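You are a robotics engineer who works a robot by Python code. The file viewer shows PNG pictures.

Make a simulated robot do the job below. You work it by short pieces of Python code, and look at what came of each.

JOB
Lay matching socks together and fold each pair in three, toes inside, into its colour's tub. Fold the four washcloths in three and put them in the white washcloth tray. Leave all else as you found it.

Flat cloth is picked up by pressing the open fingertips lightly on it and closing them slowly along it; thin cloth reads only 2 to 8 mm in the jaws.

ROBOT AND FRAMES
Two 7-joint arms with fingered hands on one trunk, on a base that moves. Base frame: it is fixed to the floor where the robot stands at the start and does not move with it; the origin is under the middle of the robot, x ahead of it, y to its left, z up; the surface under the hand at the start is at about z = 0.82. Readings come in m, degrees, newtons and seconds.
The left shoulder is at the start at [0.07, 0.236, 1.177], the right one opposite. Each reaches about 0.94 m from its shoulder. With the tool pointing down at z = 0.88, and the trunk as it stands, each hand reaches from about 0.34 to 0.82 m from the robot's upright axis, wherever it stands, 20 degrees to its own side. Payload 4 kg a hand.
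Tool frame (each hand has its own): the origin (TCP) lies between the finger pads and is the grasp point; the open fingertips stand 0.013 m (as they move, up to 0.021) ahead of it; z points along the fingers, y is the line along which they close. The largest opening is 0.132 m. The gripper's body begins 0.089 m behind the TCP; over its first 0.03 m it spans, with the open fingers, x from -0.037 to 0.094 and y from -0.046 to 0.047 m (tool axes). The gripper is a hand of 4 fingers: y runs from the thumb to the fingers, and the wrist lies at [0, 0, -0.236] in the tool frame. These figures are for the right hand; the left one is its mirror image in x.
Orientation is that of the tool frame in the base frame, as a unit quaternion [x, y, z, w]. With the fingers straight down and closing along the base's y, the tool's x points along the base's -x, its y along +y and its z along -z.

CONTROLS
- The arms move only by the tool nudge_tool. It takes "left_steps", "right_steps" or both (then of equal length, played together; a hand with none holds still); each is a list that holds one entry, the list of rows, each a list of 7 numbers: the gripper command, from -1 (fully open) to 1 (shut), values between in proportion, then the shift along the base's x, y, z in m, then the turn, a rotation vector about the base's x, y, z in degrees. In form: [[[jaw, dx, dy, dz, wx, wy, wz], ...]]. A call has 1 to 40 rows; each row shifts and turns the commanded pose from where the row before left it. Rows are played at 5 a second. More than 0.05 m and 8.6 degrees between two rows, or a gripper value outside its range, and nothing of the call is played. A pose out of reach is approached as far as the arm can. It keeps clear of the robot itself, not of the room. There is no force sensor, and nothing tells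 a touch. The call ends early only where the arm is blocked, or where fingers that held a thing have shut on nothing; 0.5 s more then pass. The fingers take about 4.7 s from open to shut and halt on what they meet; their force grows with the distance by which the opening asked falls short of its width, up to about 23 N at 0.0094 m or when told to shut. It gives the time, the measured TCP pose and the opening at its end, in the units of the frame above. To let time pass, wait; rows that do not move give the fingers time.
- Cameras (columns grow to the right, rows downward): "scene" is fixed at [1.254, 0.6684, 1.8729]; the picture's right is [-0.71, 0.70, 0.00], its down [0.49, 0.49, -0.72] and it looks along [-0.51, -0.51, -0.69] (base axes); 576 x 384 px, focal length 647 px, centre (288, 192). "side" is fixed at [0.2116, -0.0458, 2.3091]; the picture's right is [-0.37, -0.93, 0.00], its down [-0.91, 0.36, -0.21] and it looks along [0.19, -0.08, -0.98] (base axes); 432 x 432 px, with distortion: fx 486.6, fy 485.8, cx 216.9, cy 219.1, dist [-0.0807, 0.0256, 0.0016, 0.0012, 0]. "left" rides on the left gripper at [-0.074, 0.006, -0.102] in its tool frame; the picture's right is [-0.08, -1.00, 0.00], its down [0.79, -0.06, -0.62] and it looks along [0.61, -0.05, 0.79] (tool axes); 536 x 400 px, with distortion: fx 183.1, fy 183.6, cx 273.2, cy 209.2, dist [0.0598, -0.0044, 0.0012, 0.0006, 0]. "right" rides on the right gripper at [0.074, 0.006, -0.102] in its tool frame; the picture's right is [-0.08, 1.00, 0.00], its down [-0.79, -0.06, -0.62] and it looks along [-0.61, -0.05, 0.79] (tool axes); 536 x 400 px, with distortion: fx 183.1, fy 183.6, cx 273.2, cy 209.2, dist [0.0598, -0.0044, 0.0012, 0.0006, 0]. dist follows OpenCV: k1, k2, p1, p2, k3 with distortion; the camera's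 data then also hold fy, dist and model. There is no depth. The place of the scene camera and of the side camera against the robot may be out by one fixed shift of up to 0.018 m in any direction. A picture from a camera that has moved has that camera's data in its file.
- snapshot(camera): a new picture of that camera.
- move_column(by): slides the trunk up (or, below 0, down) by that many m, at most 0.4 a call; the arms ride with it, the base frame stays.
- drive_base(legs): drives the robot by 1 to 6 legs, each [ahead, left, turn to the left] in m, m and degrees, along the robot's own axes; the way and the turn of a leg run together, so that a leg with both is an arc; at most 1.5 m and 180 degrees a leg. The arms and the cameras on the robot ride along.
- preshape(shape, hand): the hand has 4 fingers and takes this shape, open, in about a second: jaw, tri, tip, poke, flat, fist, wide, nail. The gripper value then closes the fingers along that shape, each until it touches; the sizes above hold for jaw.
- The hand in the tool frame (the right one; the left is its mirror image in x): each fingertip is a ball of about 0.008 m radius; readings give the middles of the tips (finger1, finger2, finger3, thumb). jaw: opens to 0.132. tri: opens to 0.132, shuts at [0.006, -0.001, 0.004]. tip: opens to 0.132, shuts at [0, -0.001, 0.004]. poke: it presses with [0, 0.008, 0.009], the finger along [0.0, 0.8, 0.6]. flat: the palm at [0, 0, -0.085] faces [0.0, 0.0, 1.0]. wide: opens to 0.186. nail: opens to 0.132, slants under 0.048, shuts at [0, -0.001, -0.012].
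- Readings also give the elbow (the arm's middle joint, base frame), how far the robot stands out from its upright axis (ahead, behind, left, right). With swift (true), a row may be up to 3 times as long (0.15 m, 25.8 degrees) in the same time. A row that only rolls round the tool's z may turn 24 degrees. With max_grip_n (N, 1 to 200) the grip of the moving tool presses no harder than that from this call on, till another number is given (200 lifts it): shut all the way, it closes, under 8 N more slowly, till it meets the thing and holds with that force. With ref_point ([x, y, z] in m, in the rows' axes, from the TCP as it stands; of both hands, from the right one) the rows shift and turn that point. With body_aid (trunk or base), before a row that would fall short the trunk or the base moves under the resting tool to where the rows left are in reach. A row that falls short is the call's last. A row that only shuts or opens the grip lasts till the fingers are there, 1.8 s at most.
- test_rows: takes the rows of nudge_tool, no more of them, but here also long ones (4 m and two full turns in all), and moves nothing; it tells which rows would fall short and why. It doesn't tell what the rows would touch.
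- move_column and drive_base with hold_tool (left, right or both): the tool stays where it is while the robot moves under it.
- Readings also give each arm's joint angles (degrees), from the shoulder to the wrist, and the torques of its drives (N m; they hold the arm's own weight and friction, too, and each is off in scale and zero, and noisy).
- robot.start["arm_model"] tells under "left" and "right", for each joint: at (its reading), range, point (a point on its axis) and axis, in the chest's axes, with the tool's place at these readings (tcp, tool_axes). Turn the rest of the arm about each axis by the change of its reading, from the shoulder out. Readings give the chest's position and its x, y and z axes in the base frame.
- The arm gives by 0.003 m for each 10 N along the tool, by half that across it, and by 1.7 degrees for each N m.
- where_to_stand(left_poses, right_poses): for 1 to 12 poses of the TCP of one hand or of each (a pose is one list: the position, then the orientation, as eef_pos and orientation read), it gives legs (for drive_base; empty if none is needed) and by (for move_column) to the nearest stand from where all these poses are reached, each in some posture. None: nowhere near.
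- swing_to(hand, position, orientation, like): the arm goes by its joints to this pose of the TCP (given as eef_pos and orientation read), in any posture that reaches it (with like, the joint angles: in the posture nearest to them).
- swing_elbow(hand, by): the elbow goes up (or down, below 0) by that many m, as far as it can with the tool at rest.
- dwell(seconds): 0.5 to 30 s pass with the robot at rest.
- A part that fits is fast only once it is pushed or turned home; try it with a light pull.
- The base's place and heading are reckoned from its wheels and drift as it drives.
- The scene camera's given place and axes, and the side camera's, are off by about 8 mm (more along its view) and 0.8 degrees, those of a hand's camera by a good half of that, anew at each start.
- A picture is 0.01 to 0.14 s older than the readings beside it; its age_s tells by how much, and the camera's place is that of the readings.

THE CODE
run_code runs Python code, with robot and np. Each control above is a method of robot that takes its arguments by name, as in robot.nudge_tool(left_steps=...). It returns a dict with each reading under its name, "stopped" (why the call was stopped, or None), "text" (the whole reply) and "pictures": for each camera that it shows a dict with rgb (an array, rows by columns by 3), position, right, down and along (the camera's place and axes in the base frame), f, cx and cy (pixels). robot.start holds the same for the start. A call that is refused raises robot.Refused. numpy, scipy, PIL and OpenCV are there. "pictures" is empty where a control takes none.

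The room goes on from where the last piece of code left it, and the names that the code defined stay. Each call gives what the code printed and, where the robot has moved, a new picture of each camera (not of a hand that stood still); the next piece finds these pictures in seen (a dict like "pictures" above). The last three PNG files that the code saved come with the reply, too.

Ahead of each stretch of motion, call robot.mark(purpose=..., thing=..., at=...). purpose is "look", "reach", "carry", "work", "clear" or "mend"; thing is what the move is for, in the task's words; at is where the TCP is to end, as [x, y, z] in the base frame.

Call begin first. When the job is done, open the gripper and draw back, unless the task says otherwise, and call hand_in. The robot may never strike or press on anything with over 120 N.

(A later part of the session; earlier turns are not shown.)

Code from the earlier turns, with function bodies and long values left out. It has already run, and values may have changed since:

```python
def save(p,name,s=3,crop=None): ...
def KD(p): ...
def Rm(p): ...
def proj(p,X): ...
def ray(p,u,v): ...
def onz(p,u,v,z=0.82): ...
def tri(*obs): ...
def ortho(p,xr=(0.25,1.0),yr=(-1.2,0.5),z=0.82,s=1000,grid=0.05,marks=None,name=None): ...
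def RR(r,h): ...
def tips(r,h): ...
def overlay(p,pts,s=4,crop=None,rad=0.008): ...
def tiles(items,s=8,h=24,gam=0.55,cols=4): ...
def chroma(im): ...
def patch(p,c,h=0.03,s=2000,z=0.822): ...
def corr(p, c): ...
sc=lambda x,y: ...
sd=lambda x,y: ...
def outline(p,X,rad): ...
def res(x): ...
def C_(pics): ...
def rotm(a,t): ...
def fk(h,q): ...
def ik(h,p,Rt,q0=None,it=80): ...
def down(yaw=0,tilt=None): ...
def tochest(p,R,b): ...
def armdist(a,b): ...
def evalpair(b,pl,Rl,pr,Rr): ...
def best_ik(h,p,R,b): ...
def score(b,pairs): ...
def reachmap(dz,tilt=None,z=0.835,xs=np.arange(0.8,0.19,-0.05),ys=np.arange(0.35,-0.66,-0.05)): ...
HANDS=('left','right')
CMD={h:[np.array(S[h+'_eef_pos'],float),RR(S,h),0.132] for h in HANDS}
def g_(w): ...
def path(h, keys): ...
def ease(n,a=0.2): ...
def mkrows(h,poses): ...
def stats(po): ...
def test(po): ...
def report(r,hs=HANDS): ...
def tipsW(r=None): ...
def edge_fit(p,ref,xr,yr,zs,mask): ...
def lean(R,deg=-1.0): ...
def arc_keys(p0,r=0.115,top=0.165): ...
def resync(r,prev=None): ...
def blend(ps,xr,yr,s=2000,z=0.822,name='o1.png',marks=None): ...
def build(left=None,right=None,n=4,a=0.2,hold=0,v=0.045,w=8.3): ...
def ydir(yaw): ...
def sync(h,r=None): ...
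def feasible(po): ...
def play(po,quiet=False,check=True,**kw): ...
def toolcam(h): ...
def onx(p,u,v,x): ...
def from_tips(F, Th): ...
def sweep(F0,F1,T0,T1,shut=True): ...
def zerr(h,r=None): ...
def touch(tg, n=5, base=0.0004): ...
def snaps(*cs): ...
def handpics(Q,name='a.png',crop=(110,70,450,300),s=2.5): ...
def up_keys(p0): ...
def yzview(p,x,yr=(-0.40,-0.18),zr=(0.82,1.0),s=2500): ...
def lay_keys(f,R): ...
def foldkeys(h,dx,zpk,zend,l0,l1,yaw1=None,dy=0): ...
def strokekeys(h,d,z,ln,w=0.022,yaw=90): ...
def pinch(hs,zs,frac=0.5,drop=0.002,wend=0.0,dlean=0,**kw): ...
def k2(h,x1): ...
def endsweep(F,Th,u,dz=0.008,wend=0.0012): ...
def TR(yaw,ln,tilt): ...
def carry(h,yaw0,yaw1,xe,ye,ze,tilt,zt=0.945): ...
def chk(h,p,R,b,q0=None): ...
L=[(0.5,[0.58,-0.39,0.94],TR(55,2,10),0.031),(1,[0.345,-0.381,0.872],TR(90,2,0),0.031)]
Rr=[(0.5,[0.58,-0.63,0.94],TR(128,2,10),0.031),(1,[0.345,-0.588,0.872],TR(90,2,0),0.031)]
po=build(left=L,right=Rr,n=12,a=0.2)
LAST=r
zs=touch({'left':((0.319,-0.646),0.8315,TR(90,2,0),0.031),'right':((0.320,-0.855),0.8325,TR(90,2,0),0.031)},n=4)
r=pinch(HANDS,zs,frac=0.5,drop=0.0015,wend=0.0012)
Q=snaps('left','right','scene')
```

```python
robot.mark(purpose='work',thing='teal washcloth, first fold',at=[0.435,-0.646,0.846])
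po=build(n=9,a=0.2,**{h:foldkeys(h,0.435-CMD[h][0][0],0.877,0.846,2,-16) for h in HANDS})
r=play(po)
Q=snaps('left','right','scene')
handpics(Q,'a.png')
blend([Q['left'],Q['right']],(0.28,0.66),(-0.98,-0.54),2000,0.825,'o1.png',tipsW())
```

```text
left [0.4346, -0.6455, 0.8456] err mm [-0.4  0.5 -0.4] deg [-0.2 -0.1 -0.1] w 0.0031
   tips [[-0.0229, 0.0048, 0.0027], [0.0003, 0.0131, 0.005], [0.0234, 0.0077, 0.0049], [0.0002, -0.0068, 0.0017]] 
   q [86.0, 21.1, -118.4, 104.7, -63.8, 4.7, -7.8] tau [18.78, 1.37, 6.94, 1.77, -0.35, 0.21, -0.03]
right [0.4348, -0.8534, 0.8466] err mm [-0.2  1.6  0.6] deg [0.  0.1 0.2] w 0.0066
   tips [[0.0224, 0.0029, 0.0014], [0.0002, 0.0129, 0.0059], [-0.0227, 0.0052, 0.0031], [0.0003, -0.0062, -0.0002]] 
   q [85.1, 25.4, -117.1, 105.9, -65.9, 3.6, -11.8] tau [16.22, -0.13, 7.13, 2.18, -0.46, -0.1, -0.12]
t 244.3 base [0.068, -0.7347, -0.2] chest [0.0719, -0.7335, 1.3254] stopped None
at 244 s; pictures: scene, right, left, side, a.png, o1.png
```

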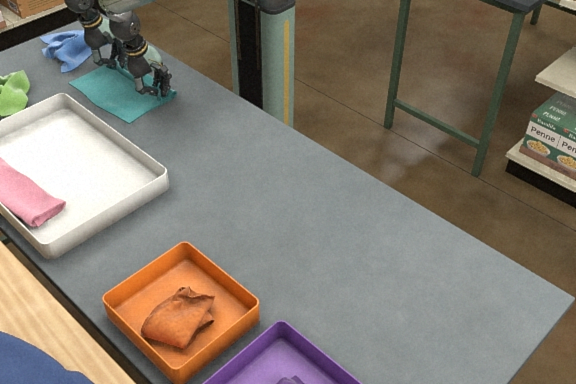

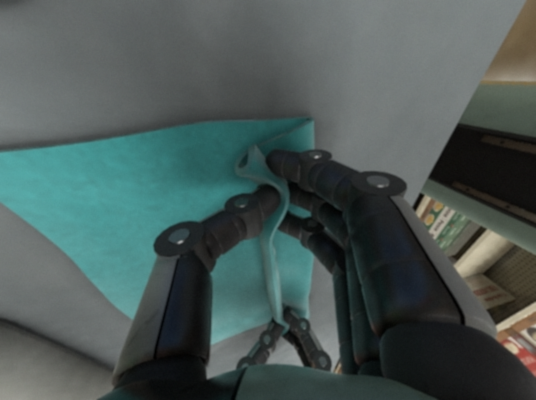

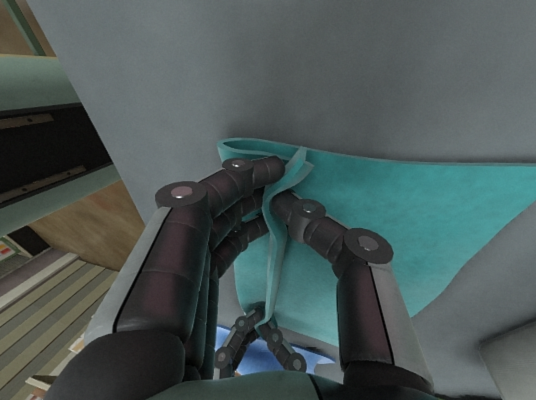

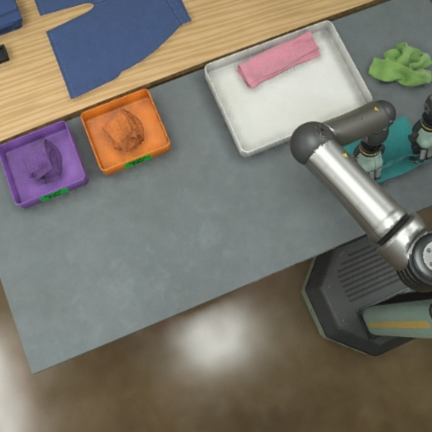

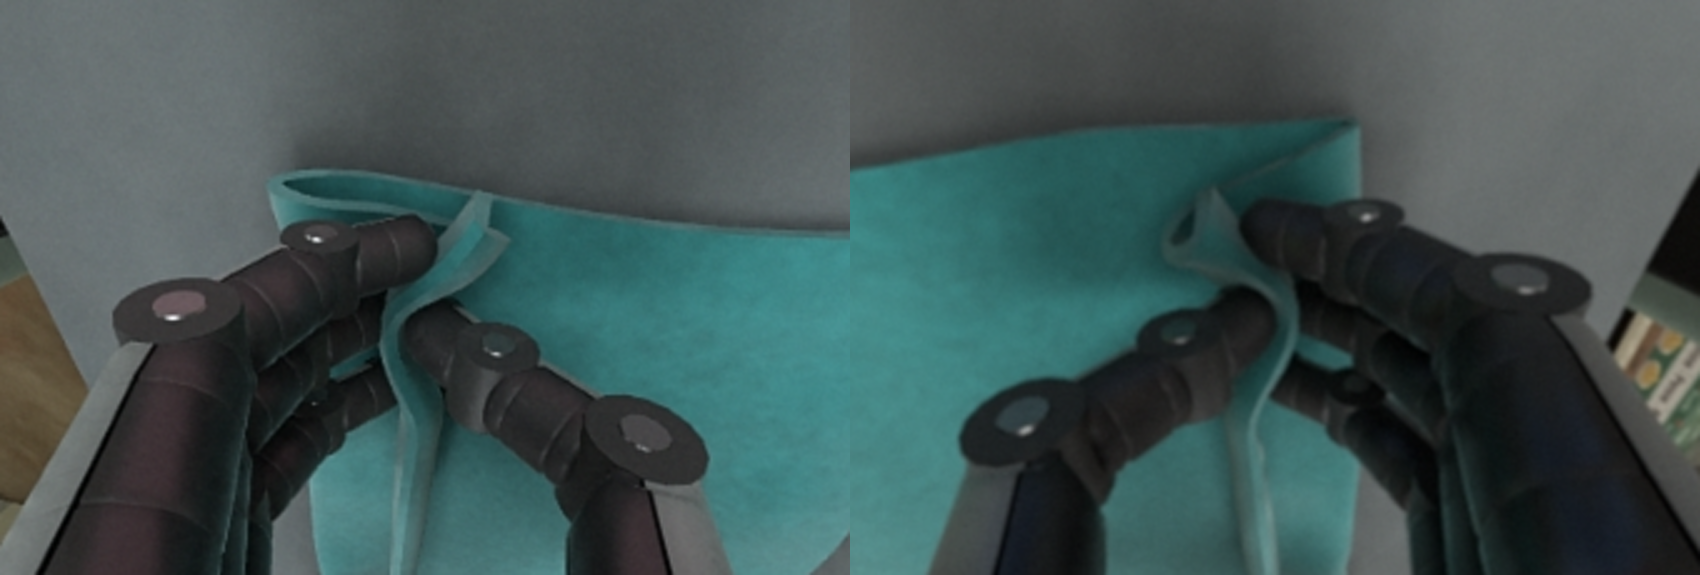

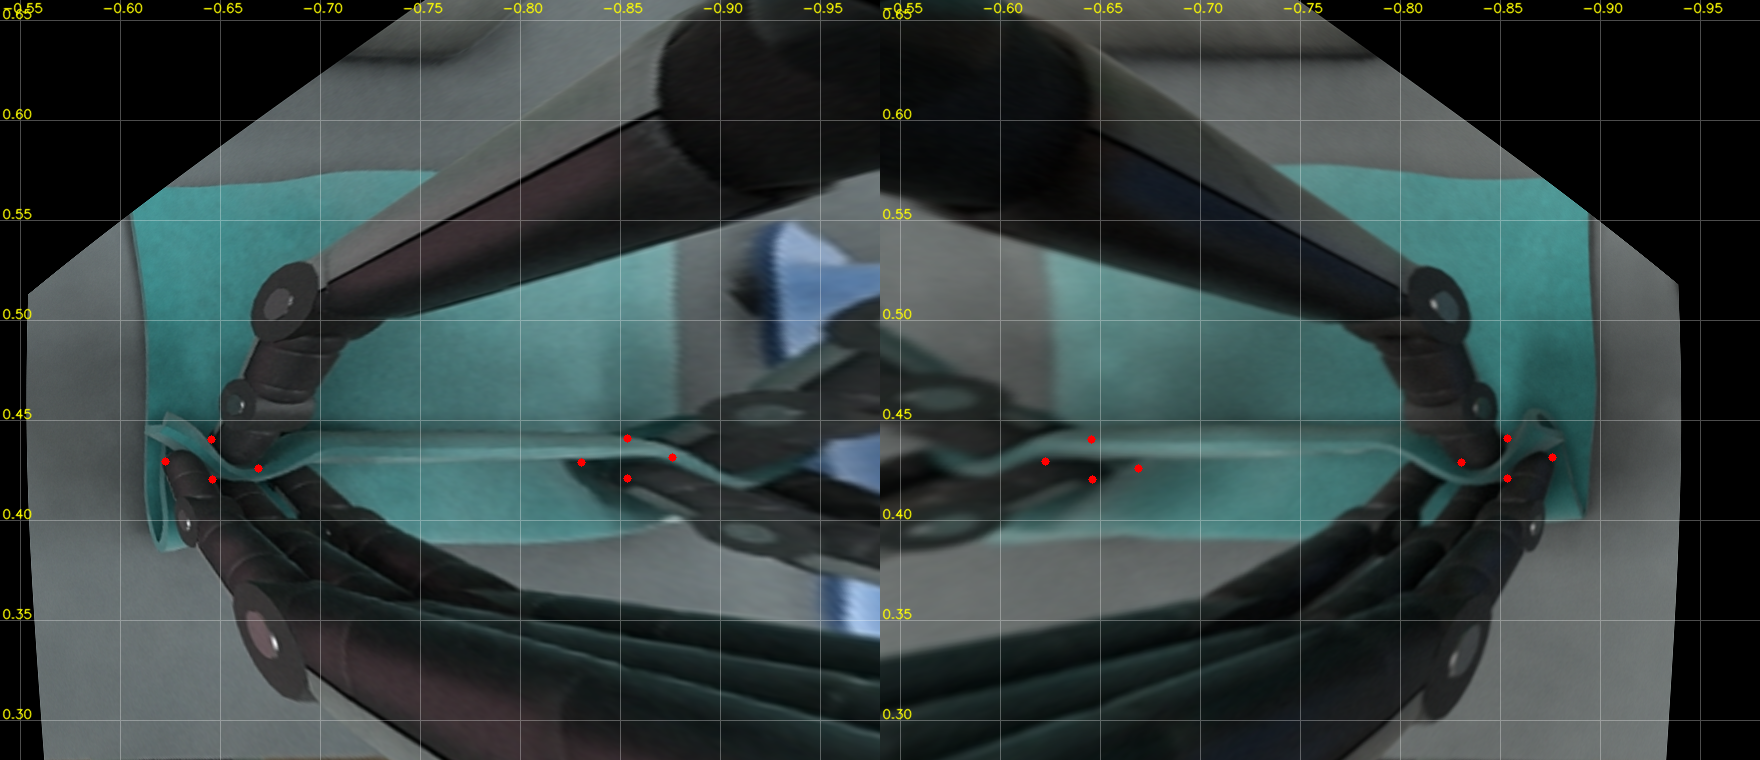

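```python
robot.mark(purpose='work',thing='teal washcloth, lay the hem flat',at=[0.495,-0.646,0.87])
po=build(n=10,a=0.15,**{h:strokekeys(h,0.05,0.8455 if h=='left' else 0.8465,6) for h in HANDS})
r=play(po)
Q=snaps('left','right','scene')
handpics(Q,'a.png',(60,60,480,330),2.2)
blend([Q['left'],Q['right']],(0.28,0.66),(-0.98,-0.54),2000,0.825,'o1.png',tipsW())
```

```text
left [0.4964, -0.6449, 0.87] err mm [-0.6  1.1 -0.5] deg [-0.2 -0.1 -0. ] w 0.0239
   tips [[-0.0229, 0.0217, 0.0052], [-0.0002, 0.0206, 0.005], [0.0235, 0.0213, 0.006], [-0.0005, -0.0228, 0.0042]] 
   q [90.8, 22.4, -119.1, 114.1, -62.8, -16.9, -0.8] tau [18.4, 0.57, 7.69, 1.43, 0.12, -0.07, -0.08]
right [0.4969, -0.8538, 0.8713] err mm [-0.1  1.2 -0.2] deg [ 0.2 -0.  -0.2] w 0.026
   tips [[0.0226, 0.0211, 0.0054], [0.0004, 0.0207, 0.0053], [-0.0229, 0.0212, 0.0052], [-0.0002, -0.0218, 0.004]] 
   q [89.7, 27.7, -117.6, 115.5, -64.0, -18.1, -5.2] tau [15.78, -0.7, 7.48, 1.54, 0.1, -0.22, -0.22]
t 246.7 base [0.068, -0.7347, -0.2] chest [0.0719, -0.7334, 1.3248] stopped None
at 247 s; pictures: scene, right, left, side, a.png, o1.png
```

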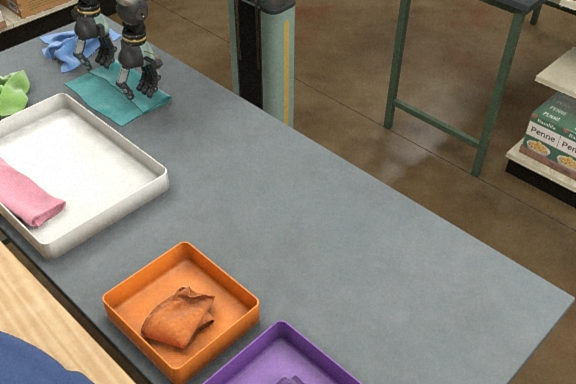

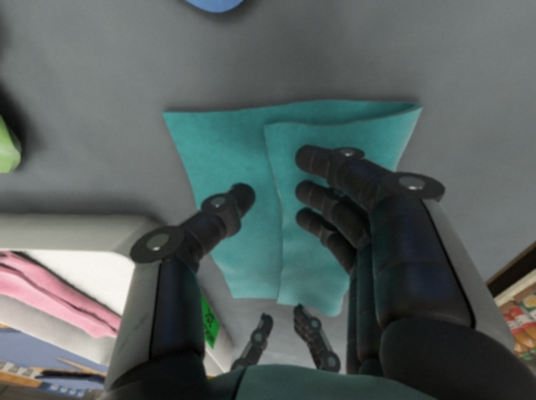

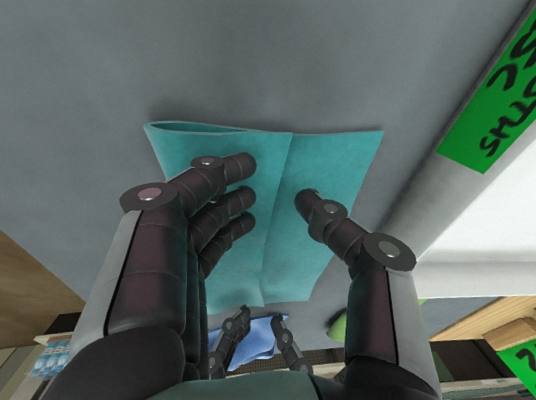

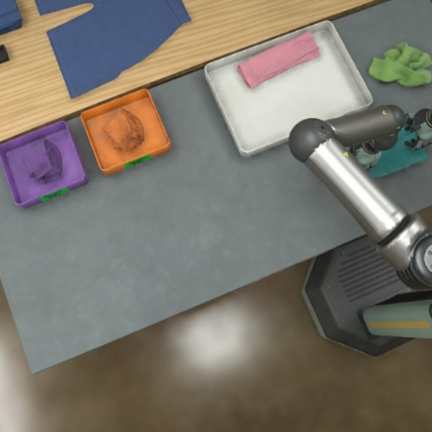

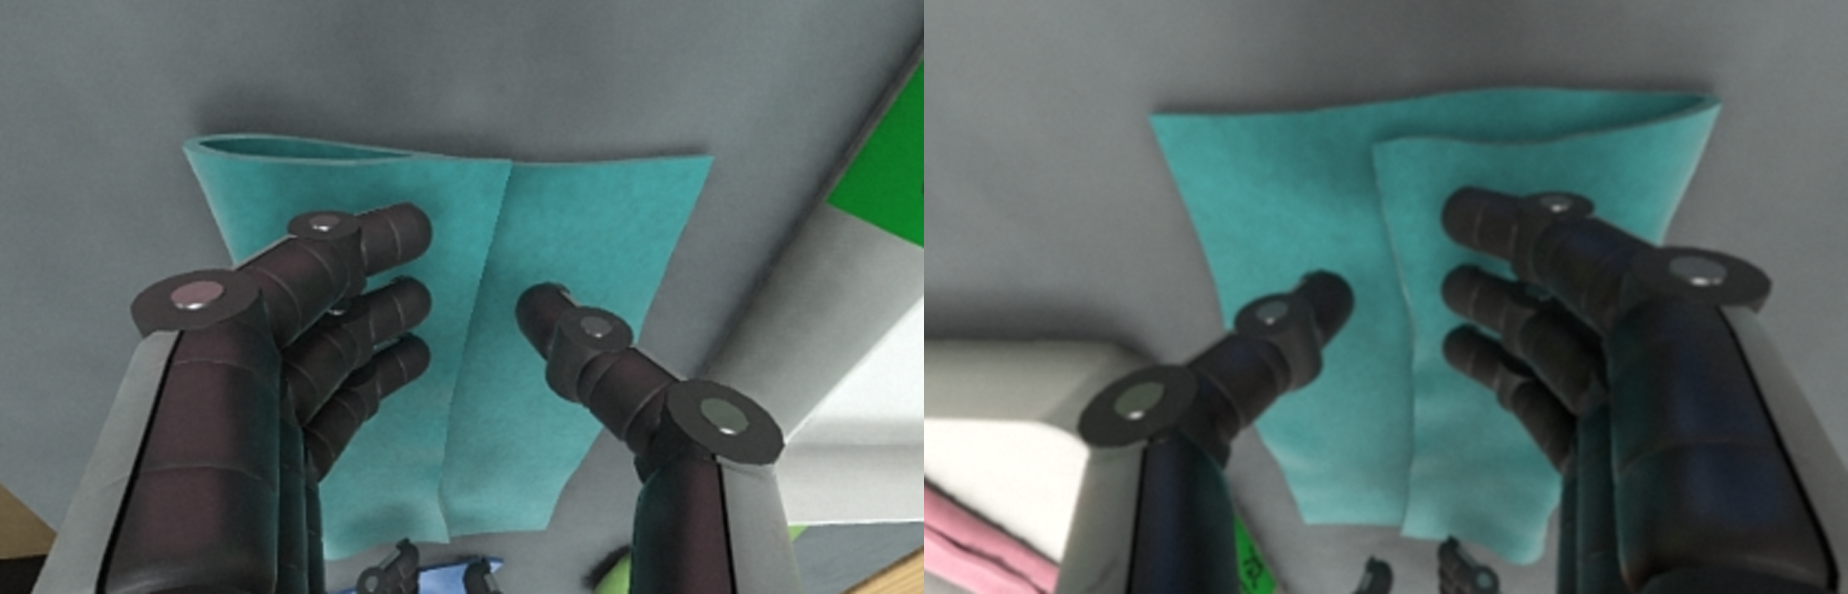

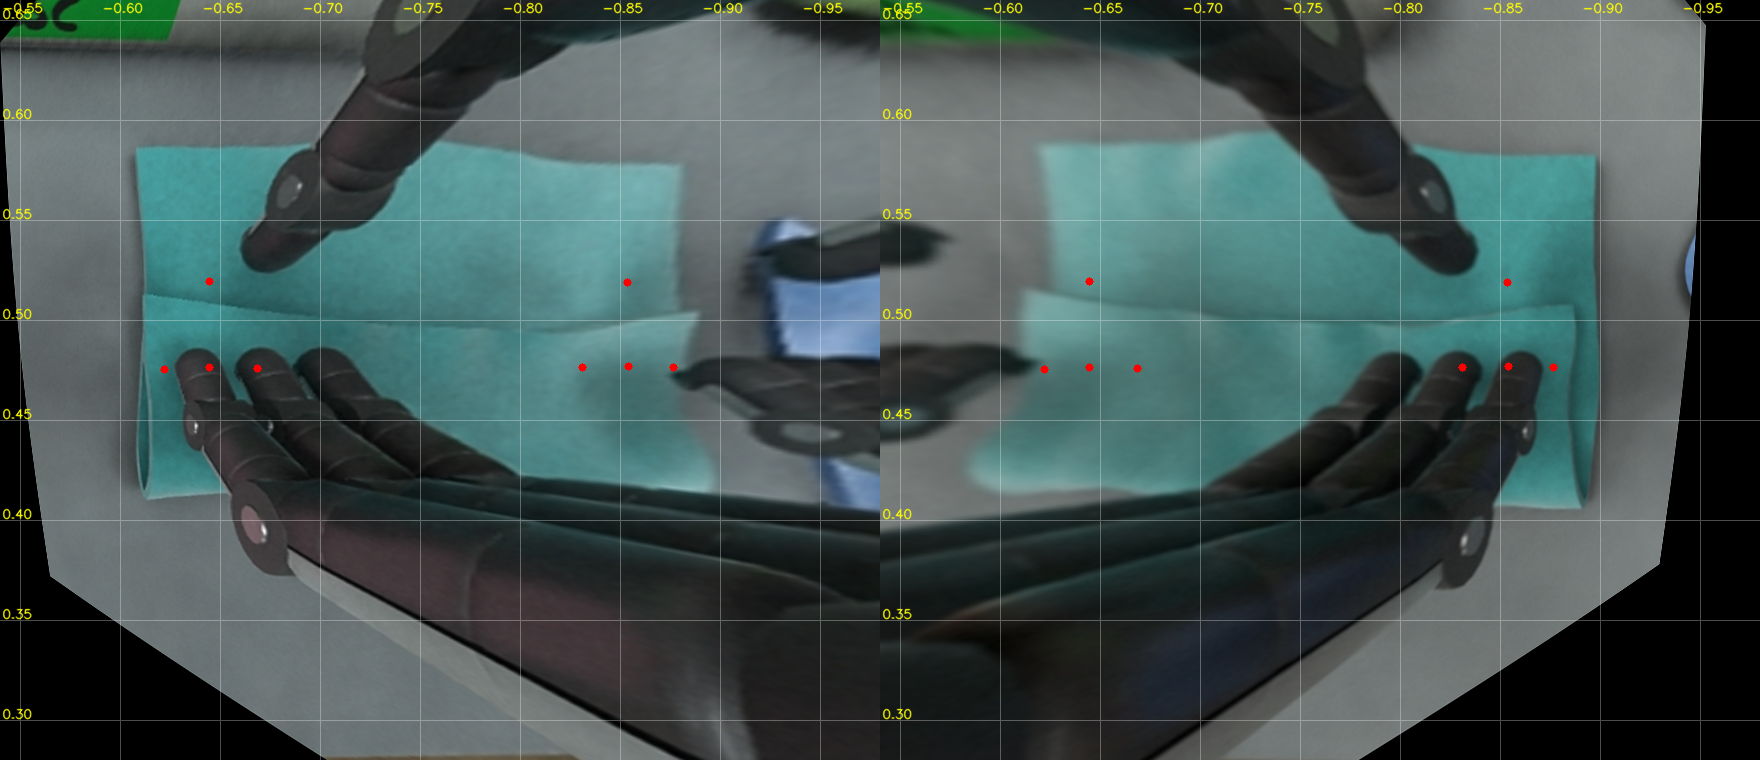

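```python
robot.mark(purpose='reach',thing='teal washcloth, far edge',at=[0.553,-0.646,0.8335])
tg={'left':((0.553,-0.647),0.8335,TR(90,-1.5,0),0.031),'right':((0.549,-0.857),0.8345,TR(90,-1.5,0),0.031)}
play(build(n=5,a=0.25,**{h:[(0.6,[t[0][0]-0.006,t[0][1],0.858],t[2],t[3]),(1,[*t[0],t[1]],t[2],t[3])] for h,t in tg.items()}),quiet=True)
print({h:(round(1000*zerr(h),1),LAST[h+'_joint torques'][0]) for h in HANDS})
def settle(hs,base=0.0004):
    for k in range(3):
        low=[h for h in hs if zerr(h)-base<0.0008]
        if not low: break
        play(build(n=1,a=0,**{h:[(1,CMD[h][0]-[0,0,0.0022],None,None)] for h in low}),quiet=True)
        print('touch',{h:(round(CMD[h][0][2],4),round(1000*zerr(h),1),LAST[h+'_joint torques'][0]) for h in hs})
    return {h:LAST[h+'_eef_pos'][2]-0.002 for h in hs}
zs=settle(HANDS); print(zs)
robot.mark(purpose='work',thing='teal washcloth, pinch far edge',at=[0.535,-0.647,0.832])
r=pinch(HANDS,zs,frac=-0.6,dlean=-4,wend=0.0012)
Q=snaps('left','right','scene')
handpics(Q,'a.png')
blend([Q['left'],Q['right']],(0.28,0.66),(-0.98,-0.54),2000,0.825,'o1.png',tipsW())
```

```text
{'left': (np.float64(1.7), 18.52), 'right': (np.float64(2.5), 16.03)}
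{'left': 0.8332, 'right': 0.835}
left [0.5357, -0.6471, 0.8332] err mm [ 1.3 -0.1  2. ] deg [-0.2 -0.3  0.3] w 0.0085
   tips [[-0.023, 0.0081, 0.0026], [0.0006, 0.012, 0.0048], [0.0227, 0.0074, 0.0027], [0.0003, -0.0083, 0.0007]] 
   q [87.0, 18.1, -119.7, 93.0, -60.7, 0.4, -14.9] tau [17.22, 0.75, 5.99, 0.69, -0.16, 0.33, -0.11]
right [0.5317, -0.8552, 0.8352] err mm [1.3 1.8 2.2] deg [ 0.2 -0.2 -0.2] w 0.0058
   tips [[0.0229, 0.0027, 0.0022], [0.0003, 0.0135, 0.0052], [-0.0223, 0.0049, 0.0035], [-0.0009, -0.0049, 0.0004]] 
   q [85.5, 23.5, -117.0, 95.3, -63.1, -1.7, -19.0] tau [15.17, -0.46, 6.01, 1.31, -0.33, 0.05, -0.17]
t 250.7 base [0.068, -0.7347, -0.2] chest [0.072, -0.7336, 1.3259] stopped None
at 251 s; pictures: scene, right, left, side, a.png, o1.png
```

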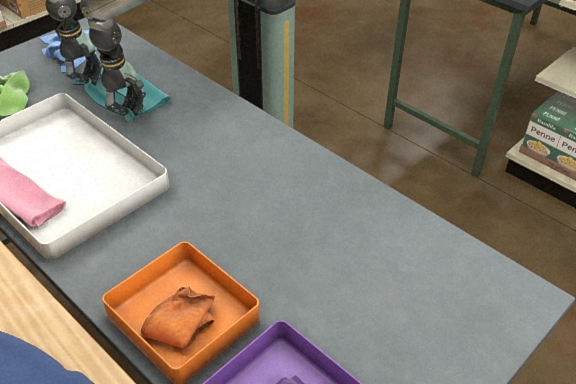

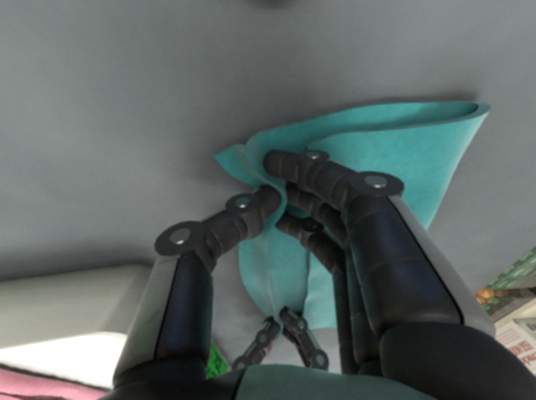

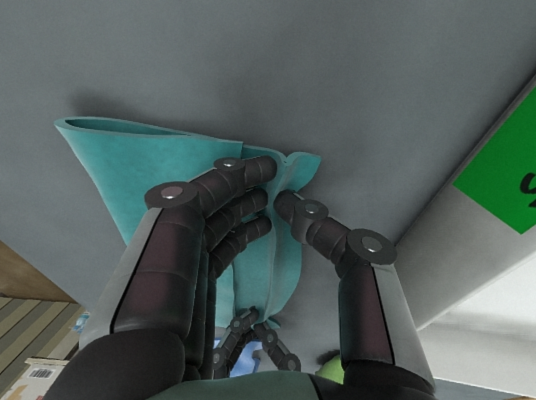

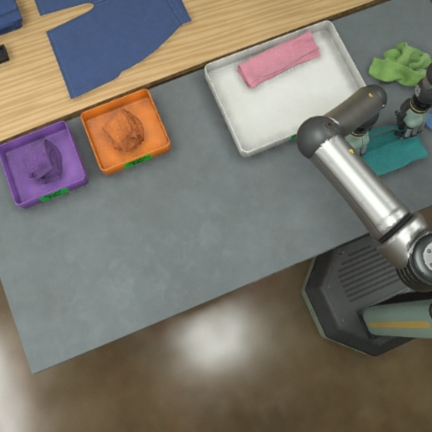

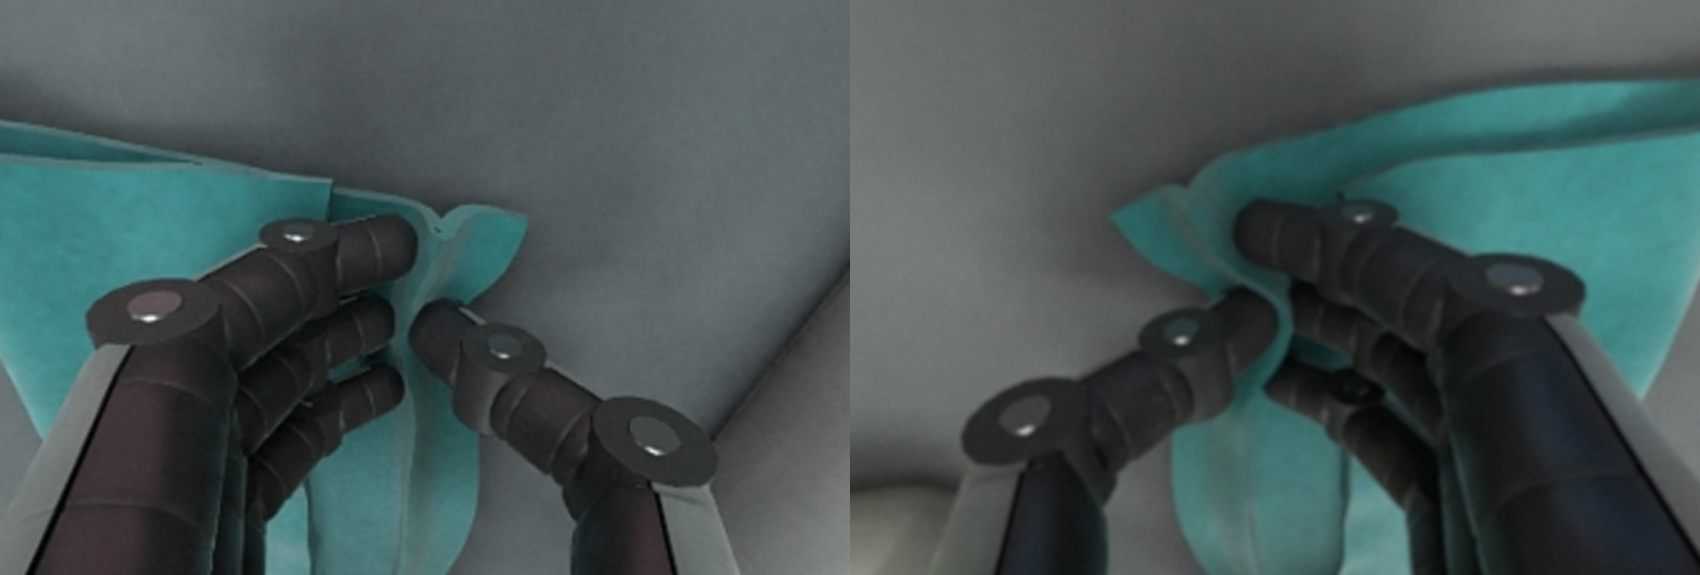

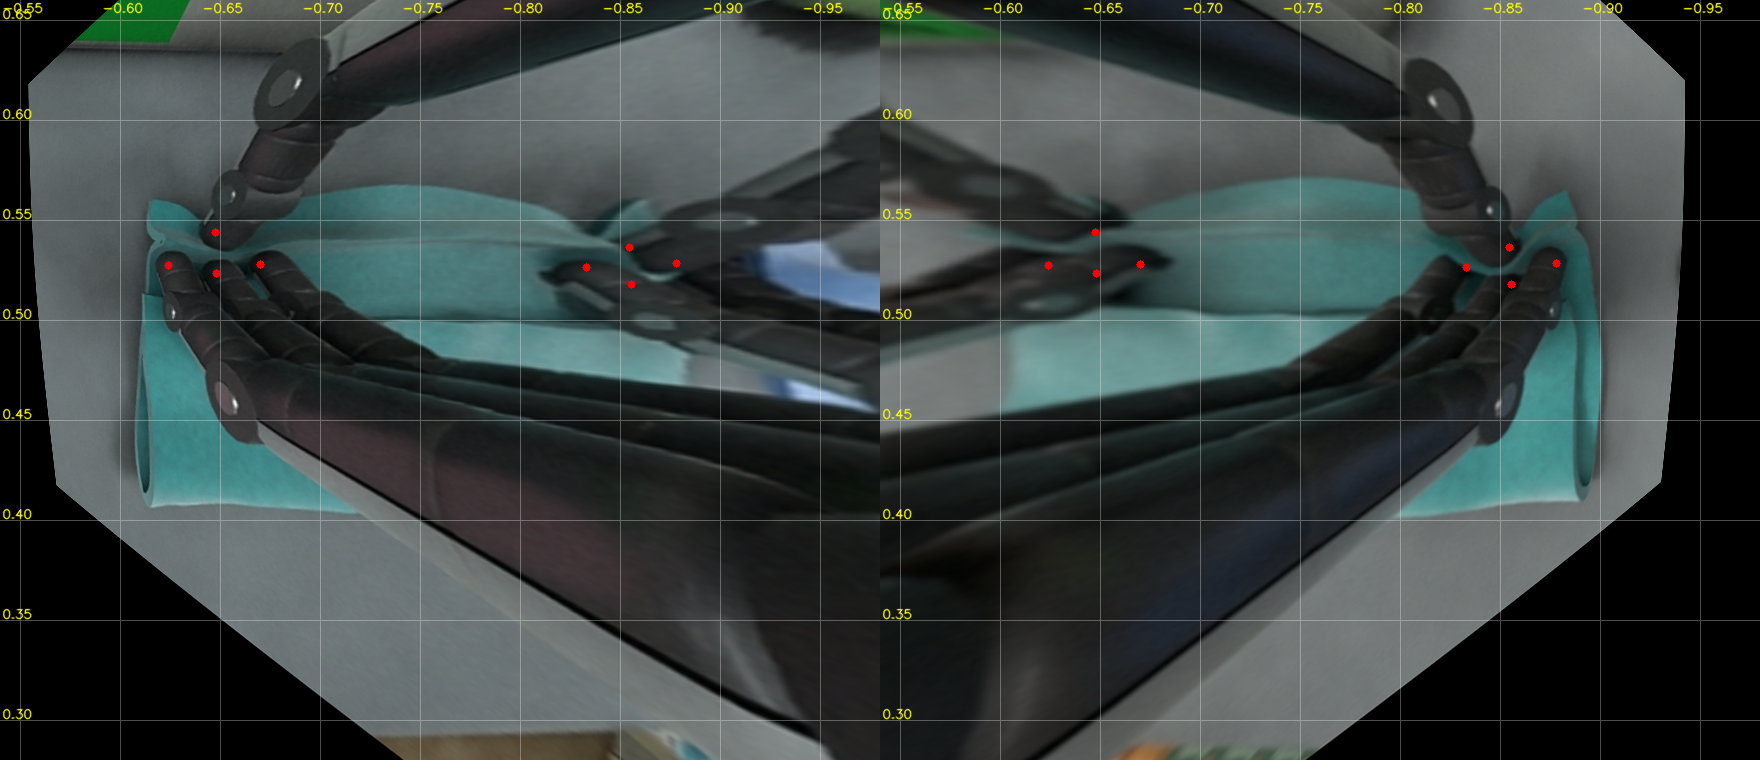

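```python
robot.mark(purpose='work',thing='teal washcloth, second fold',at=[0.455,-0.647,0.849])
def k3(h,x1,zpk=0.872):
    p=CMD[h][0]; dx=x1-p[0]
    return [(0.2,[p[0]+0.06*dx,p[1],p[2]+0.55*(zpk-p[2])],lean(down(90),0),None),(0.48,[p[0]+0.38*dx,p[1],zpk],lean(down(90),7),None),(0.78,[p[0]+0.8*dx,p[1],zpk-0.008],lean(down(90),13),None),(1,[x1,p[1],0.849 if h=='left' else 0.850],lean(down(90),15),None)]
r=play(build(n=9,a=0.2,**{h:k3(h,0.456) for h in HANDS}))
Q=snaps('left','right','scene')
handpics(Q,'a.png')
blend([Q['left'],Q['right']],(0.28,0.66),(-0.98,-0.54),2000,0.825,'o1.png',tipsW())
```

```text
left [0.4561, -0.6464, 0.8495] err mm [0.1 0.6 0.5] deg [-0.1 -0.1 -0.2] w 0.0046
   tips [[-0.0223, 0.0067, 0.0029], [0.0006, 0.012, 0.0048], [0.0238, 0.0071, 0.0036], [0.0003, -0.0083, 0.0025]] 
   q [87.2, 18.4, -124.0, 122.3, -63.7, -35.2, 11.0] tau [16.01, 0.77, 5.96, 2.32, -0.44, 0.04, -0.09]
right [0.4557, -0.8554, 0.8507] err mm [-0.3  1.6  0.7] deg [ 0.1 -0.  -0.2] w 0.004
   tips [[0.0234, 0.0012, 0.0009], [-0.0003, 0.0122, 0.0057], [-0.0223, 0.0049, 0.0035], [-0.0009, -0.0049, 0.0004]] 
   q [85.5, 25.9, -122.3, 124.5, -64.0, -37.3, 4.6] tau [14.5, 0.48, 5.37, 2.98, -0.55, -0.41, -0.08]
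t 253.0 base [0.068, -0.7347, -0.2] chest [0.0718, -0.7337, 1.3254] stopped None
at 253 s; pictures: scene, right, left, side, a.png, o1.png
```

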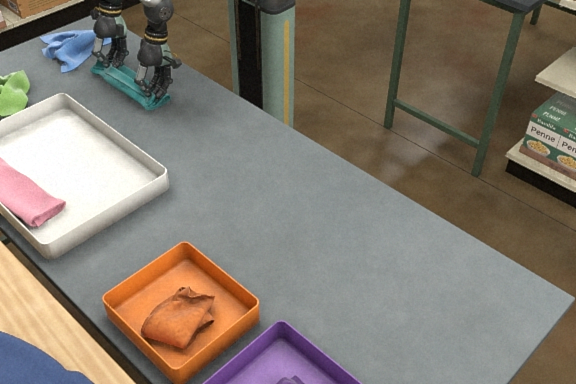

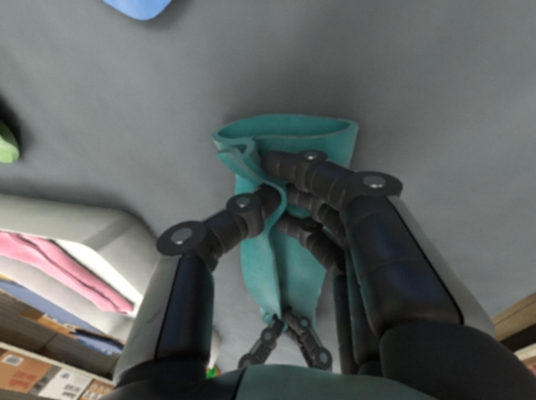

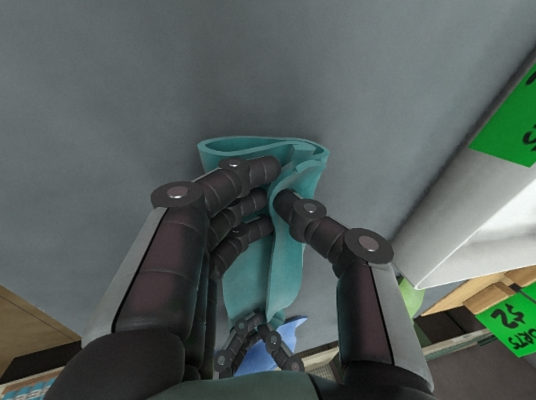

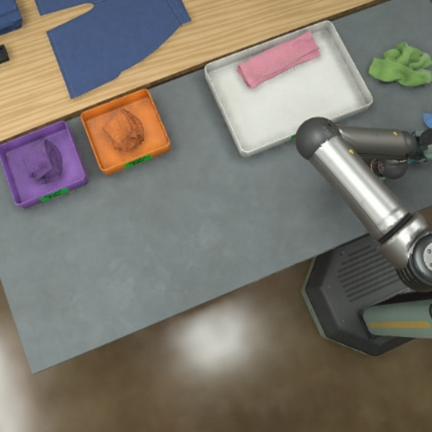

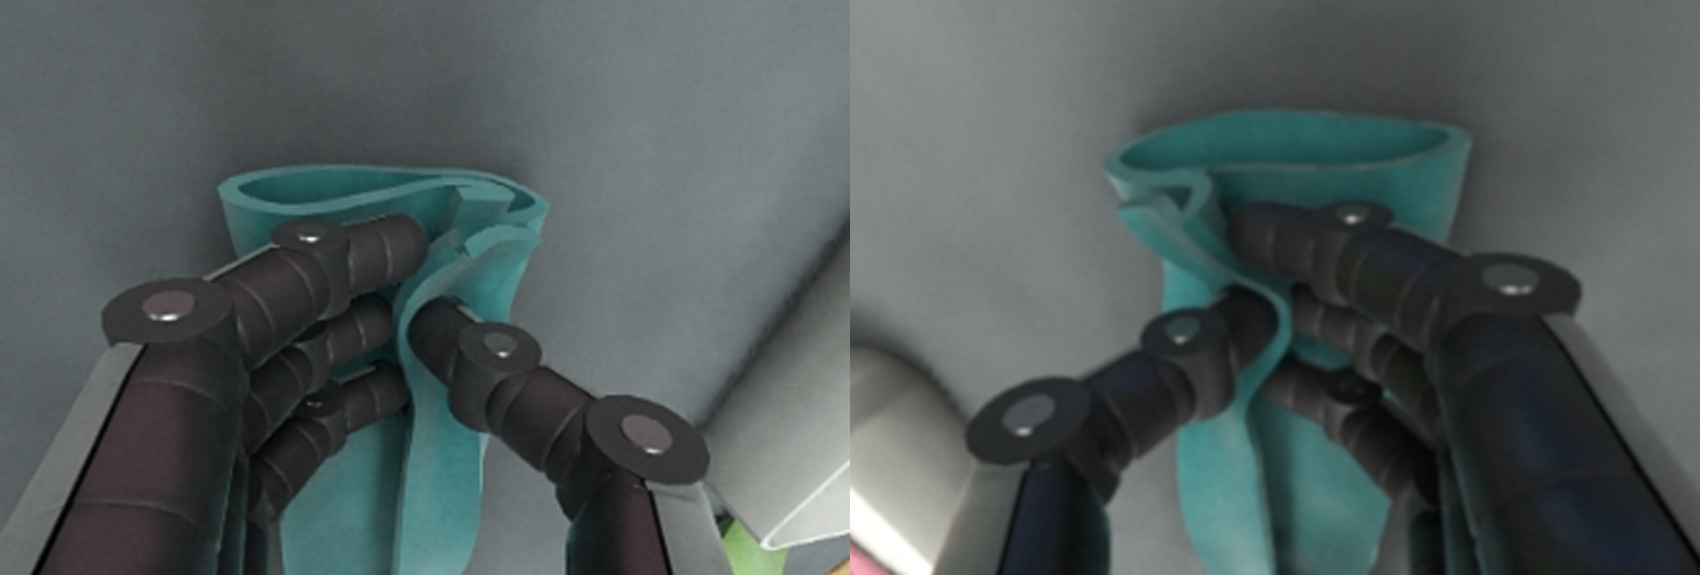

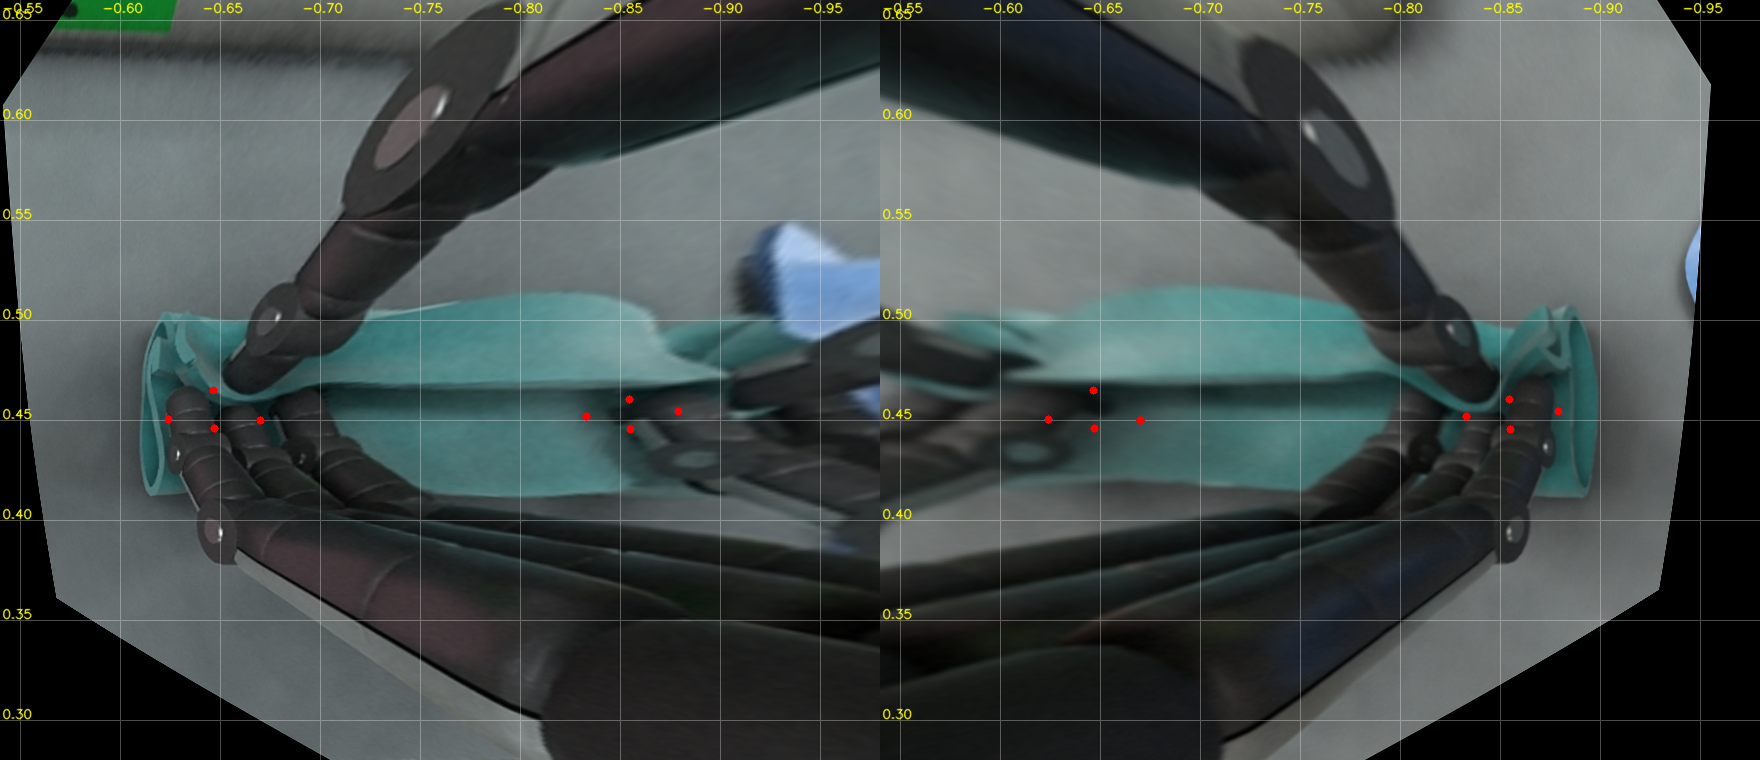

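```python
robot.mark(purpose='work',thing='teal washcloth, lay the margin flat',at=[0.385,-0.647,0.873])
po=build(n=10,a=0.15,**{h:strokekeys(h,-0.060,0.848 if h=='left' else 0.849,-7) for h in HANDS})
r=play(po)
Q=snaps('left','right','scene','side')
handpics(Q,'a.png',(60,60,480,330),2.2)
blend([Q['left'],Q['right']],(0.28,0.66),(-0.98,-0.54),2000,0.828,'o1.png',tipsW())
```

```text
left [0.3842, -0.6457, 0.8731] err mm [0.2 1.3 0.1] deg [-0.1 -0.1  0. ] w 0.0257
   tips [[-0.0225, 0.0197, 0.0052], [-0.0005, 0.0203, 0.0049], [0.0231, 0.0198, 0.0056], [0.0002, -0.021, 0.0033]] 
   q [88.6, 22.4, -118.4, 123.5, -64.8, -10.1, 8.0] tau [16.1, 1.05, 7.31, 2.54, 0.2, 0.21, -0.09]
right [0.3841, -0.8557, 0.8743] err mm [0.1 1.3 0.3] deg [ 0.1 -0.  -0.3] w 0.026
   tips [[0.0237, 0.0193, 0.0052], [0.0008, 0.0212, 0.0059], [-0.0226, 0.0195, 0.0042], [-0.0003, -0.0239, 0.0026]] 
   q [87.4, 28.6, -117.3, 125.4, -66.9, -11.2, 3.5] tau [14.5, -0.83, 7.12, 2.67, 0.07, 0.06, -0.19]
t 255.4 base [0.0679, -0.7347, -0.2] chest [0.0718, -0.7336, 1.3256] stopped None
at 256 s; pictures: scene, right, left, side, a.png, o1.png
```

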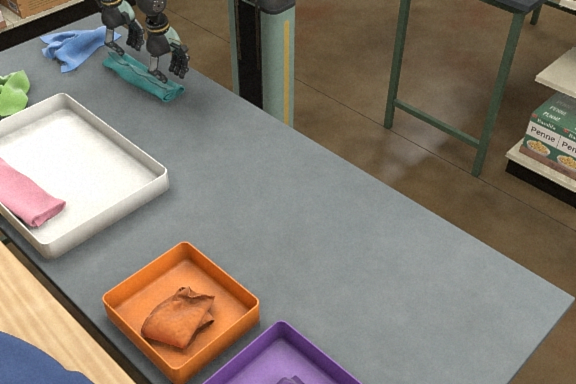

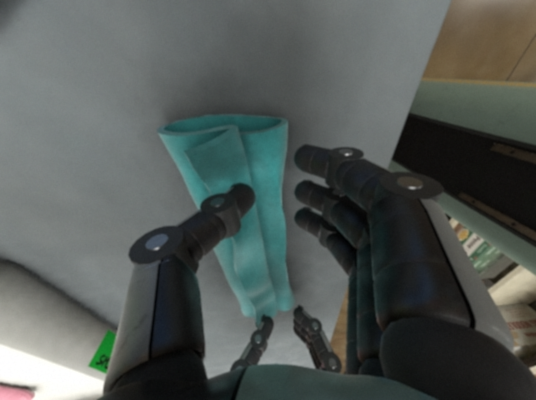

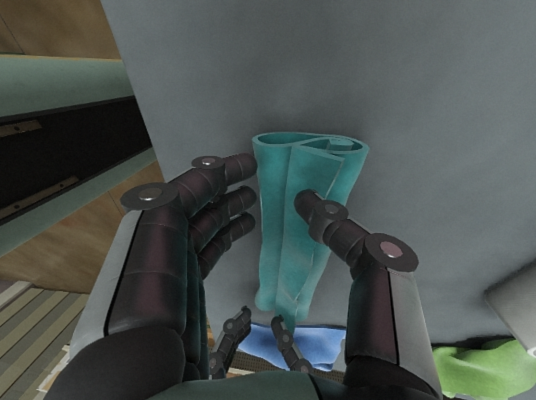

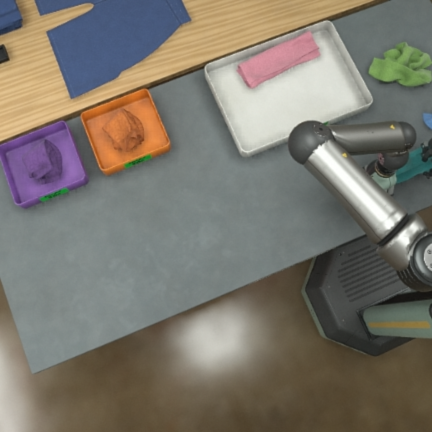

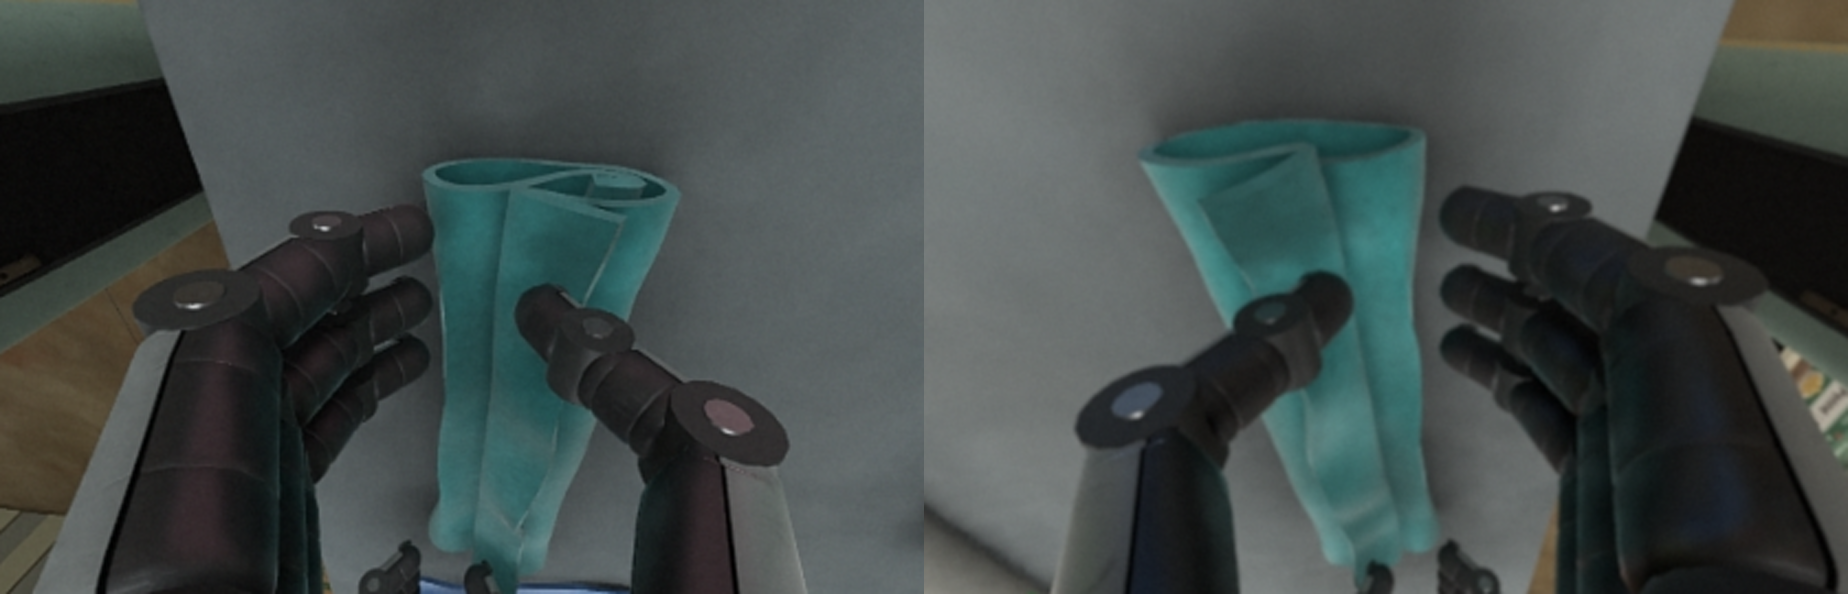

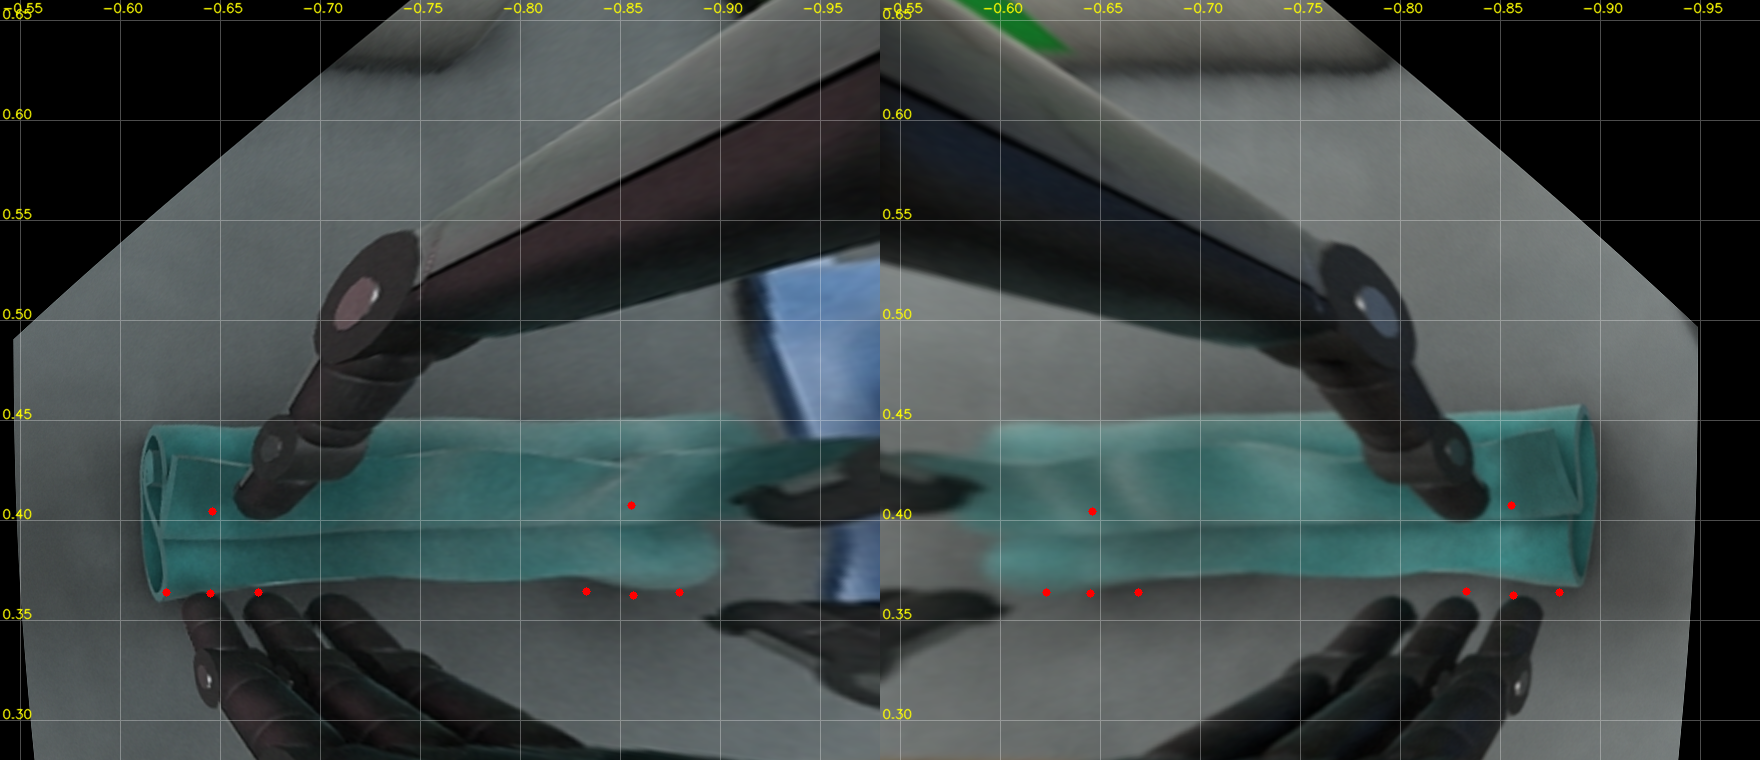

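```python
save(Q['left'],'a.png',8,(230,110,390,230))
save(Q['right'],'b.png',8,(145,100,305,220))
save(Q['scene'],'c.png',10,(95,40,205,115))
print(Q['left']['position'],Q['right']['position'])
```

```text
[ 0.38844494 -0.57326343  0.97216285] [ 0.39213762 -0.92253144  0.97214463]
at 256 s; pictures: a.png, b.png, c.png
```

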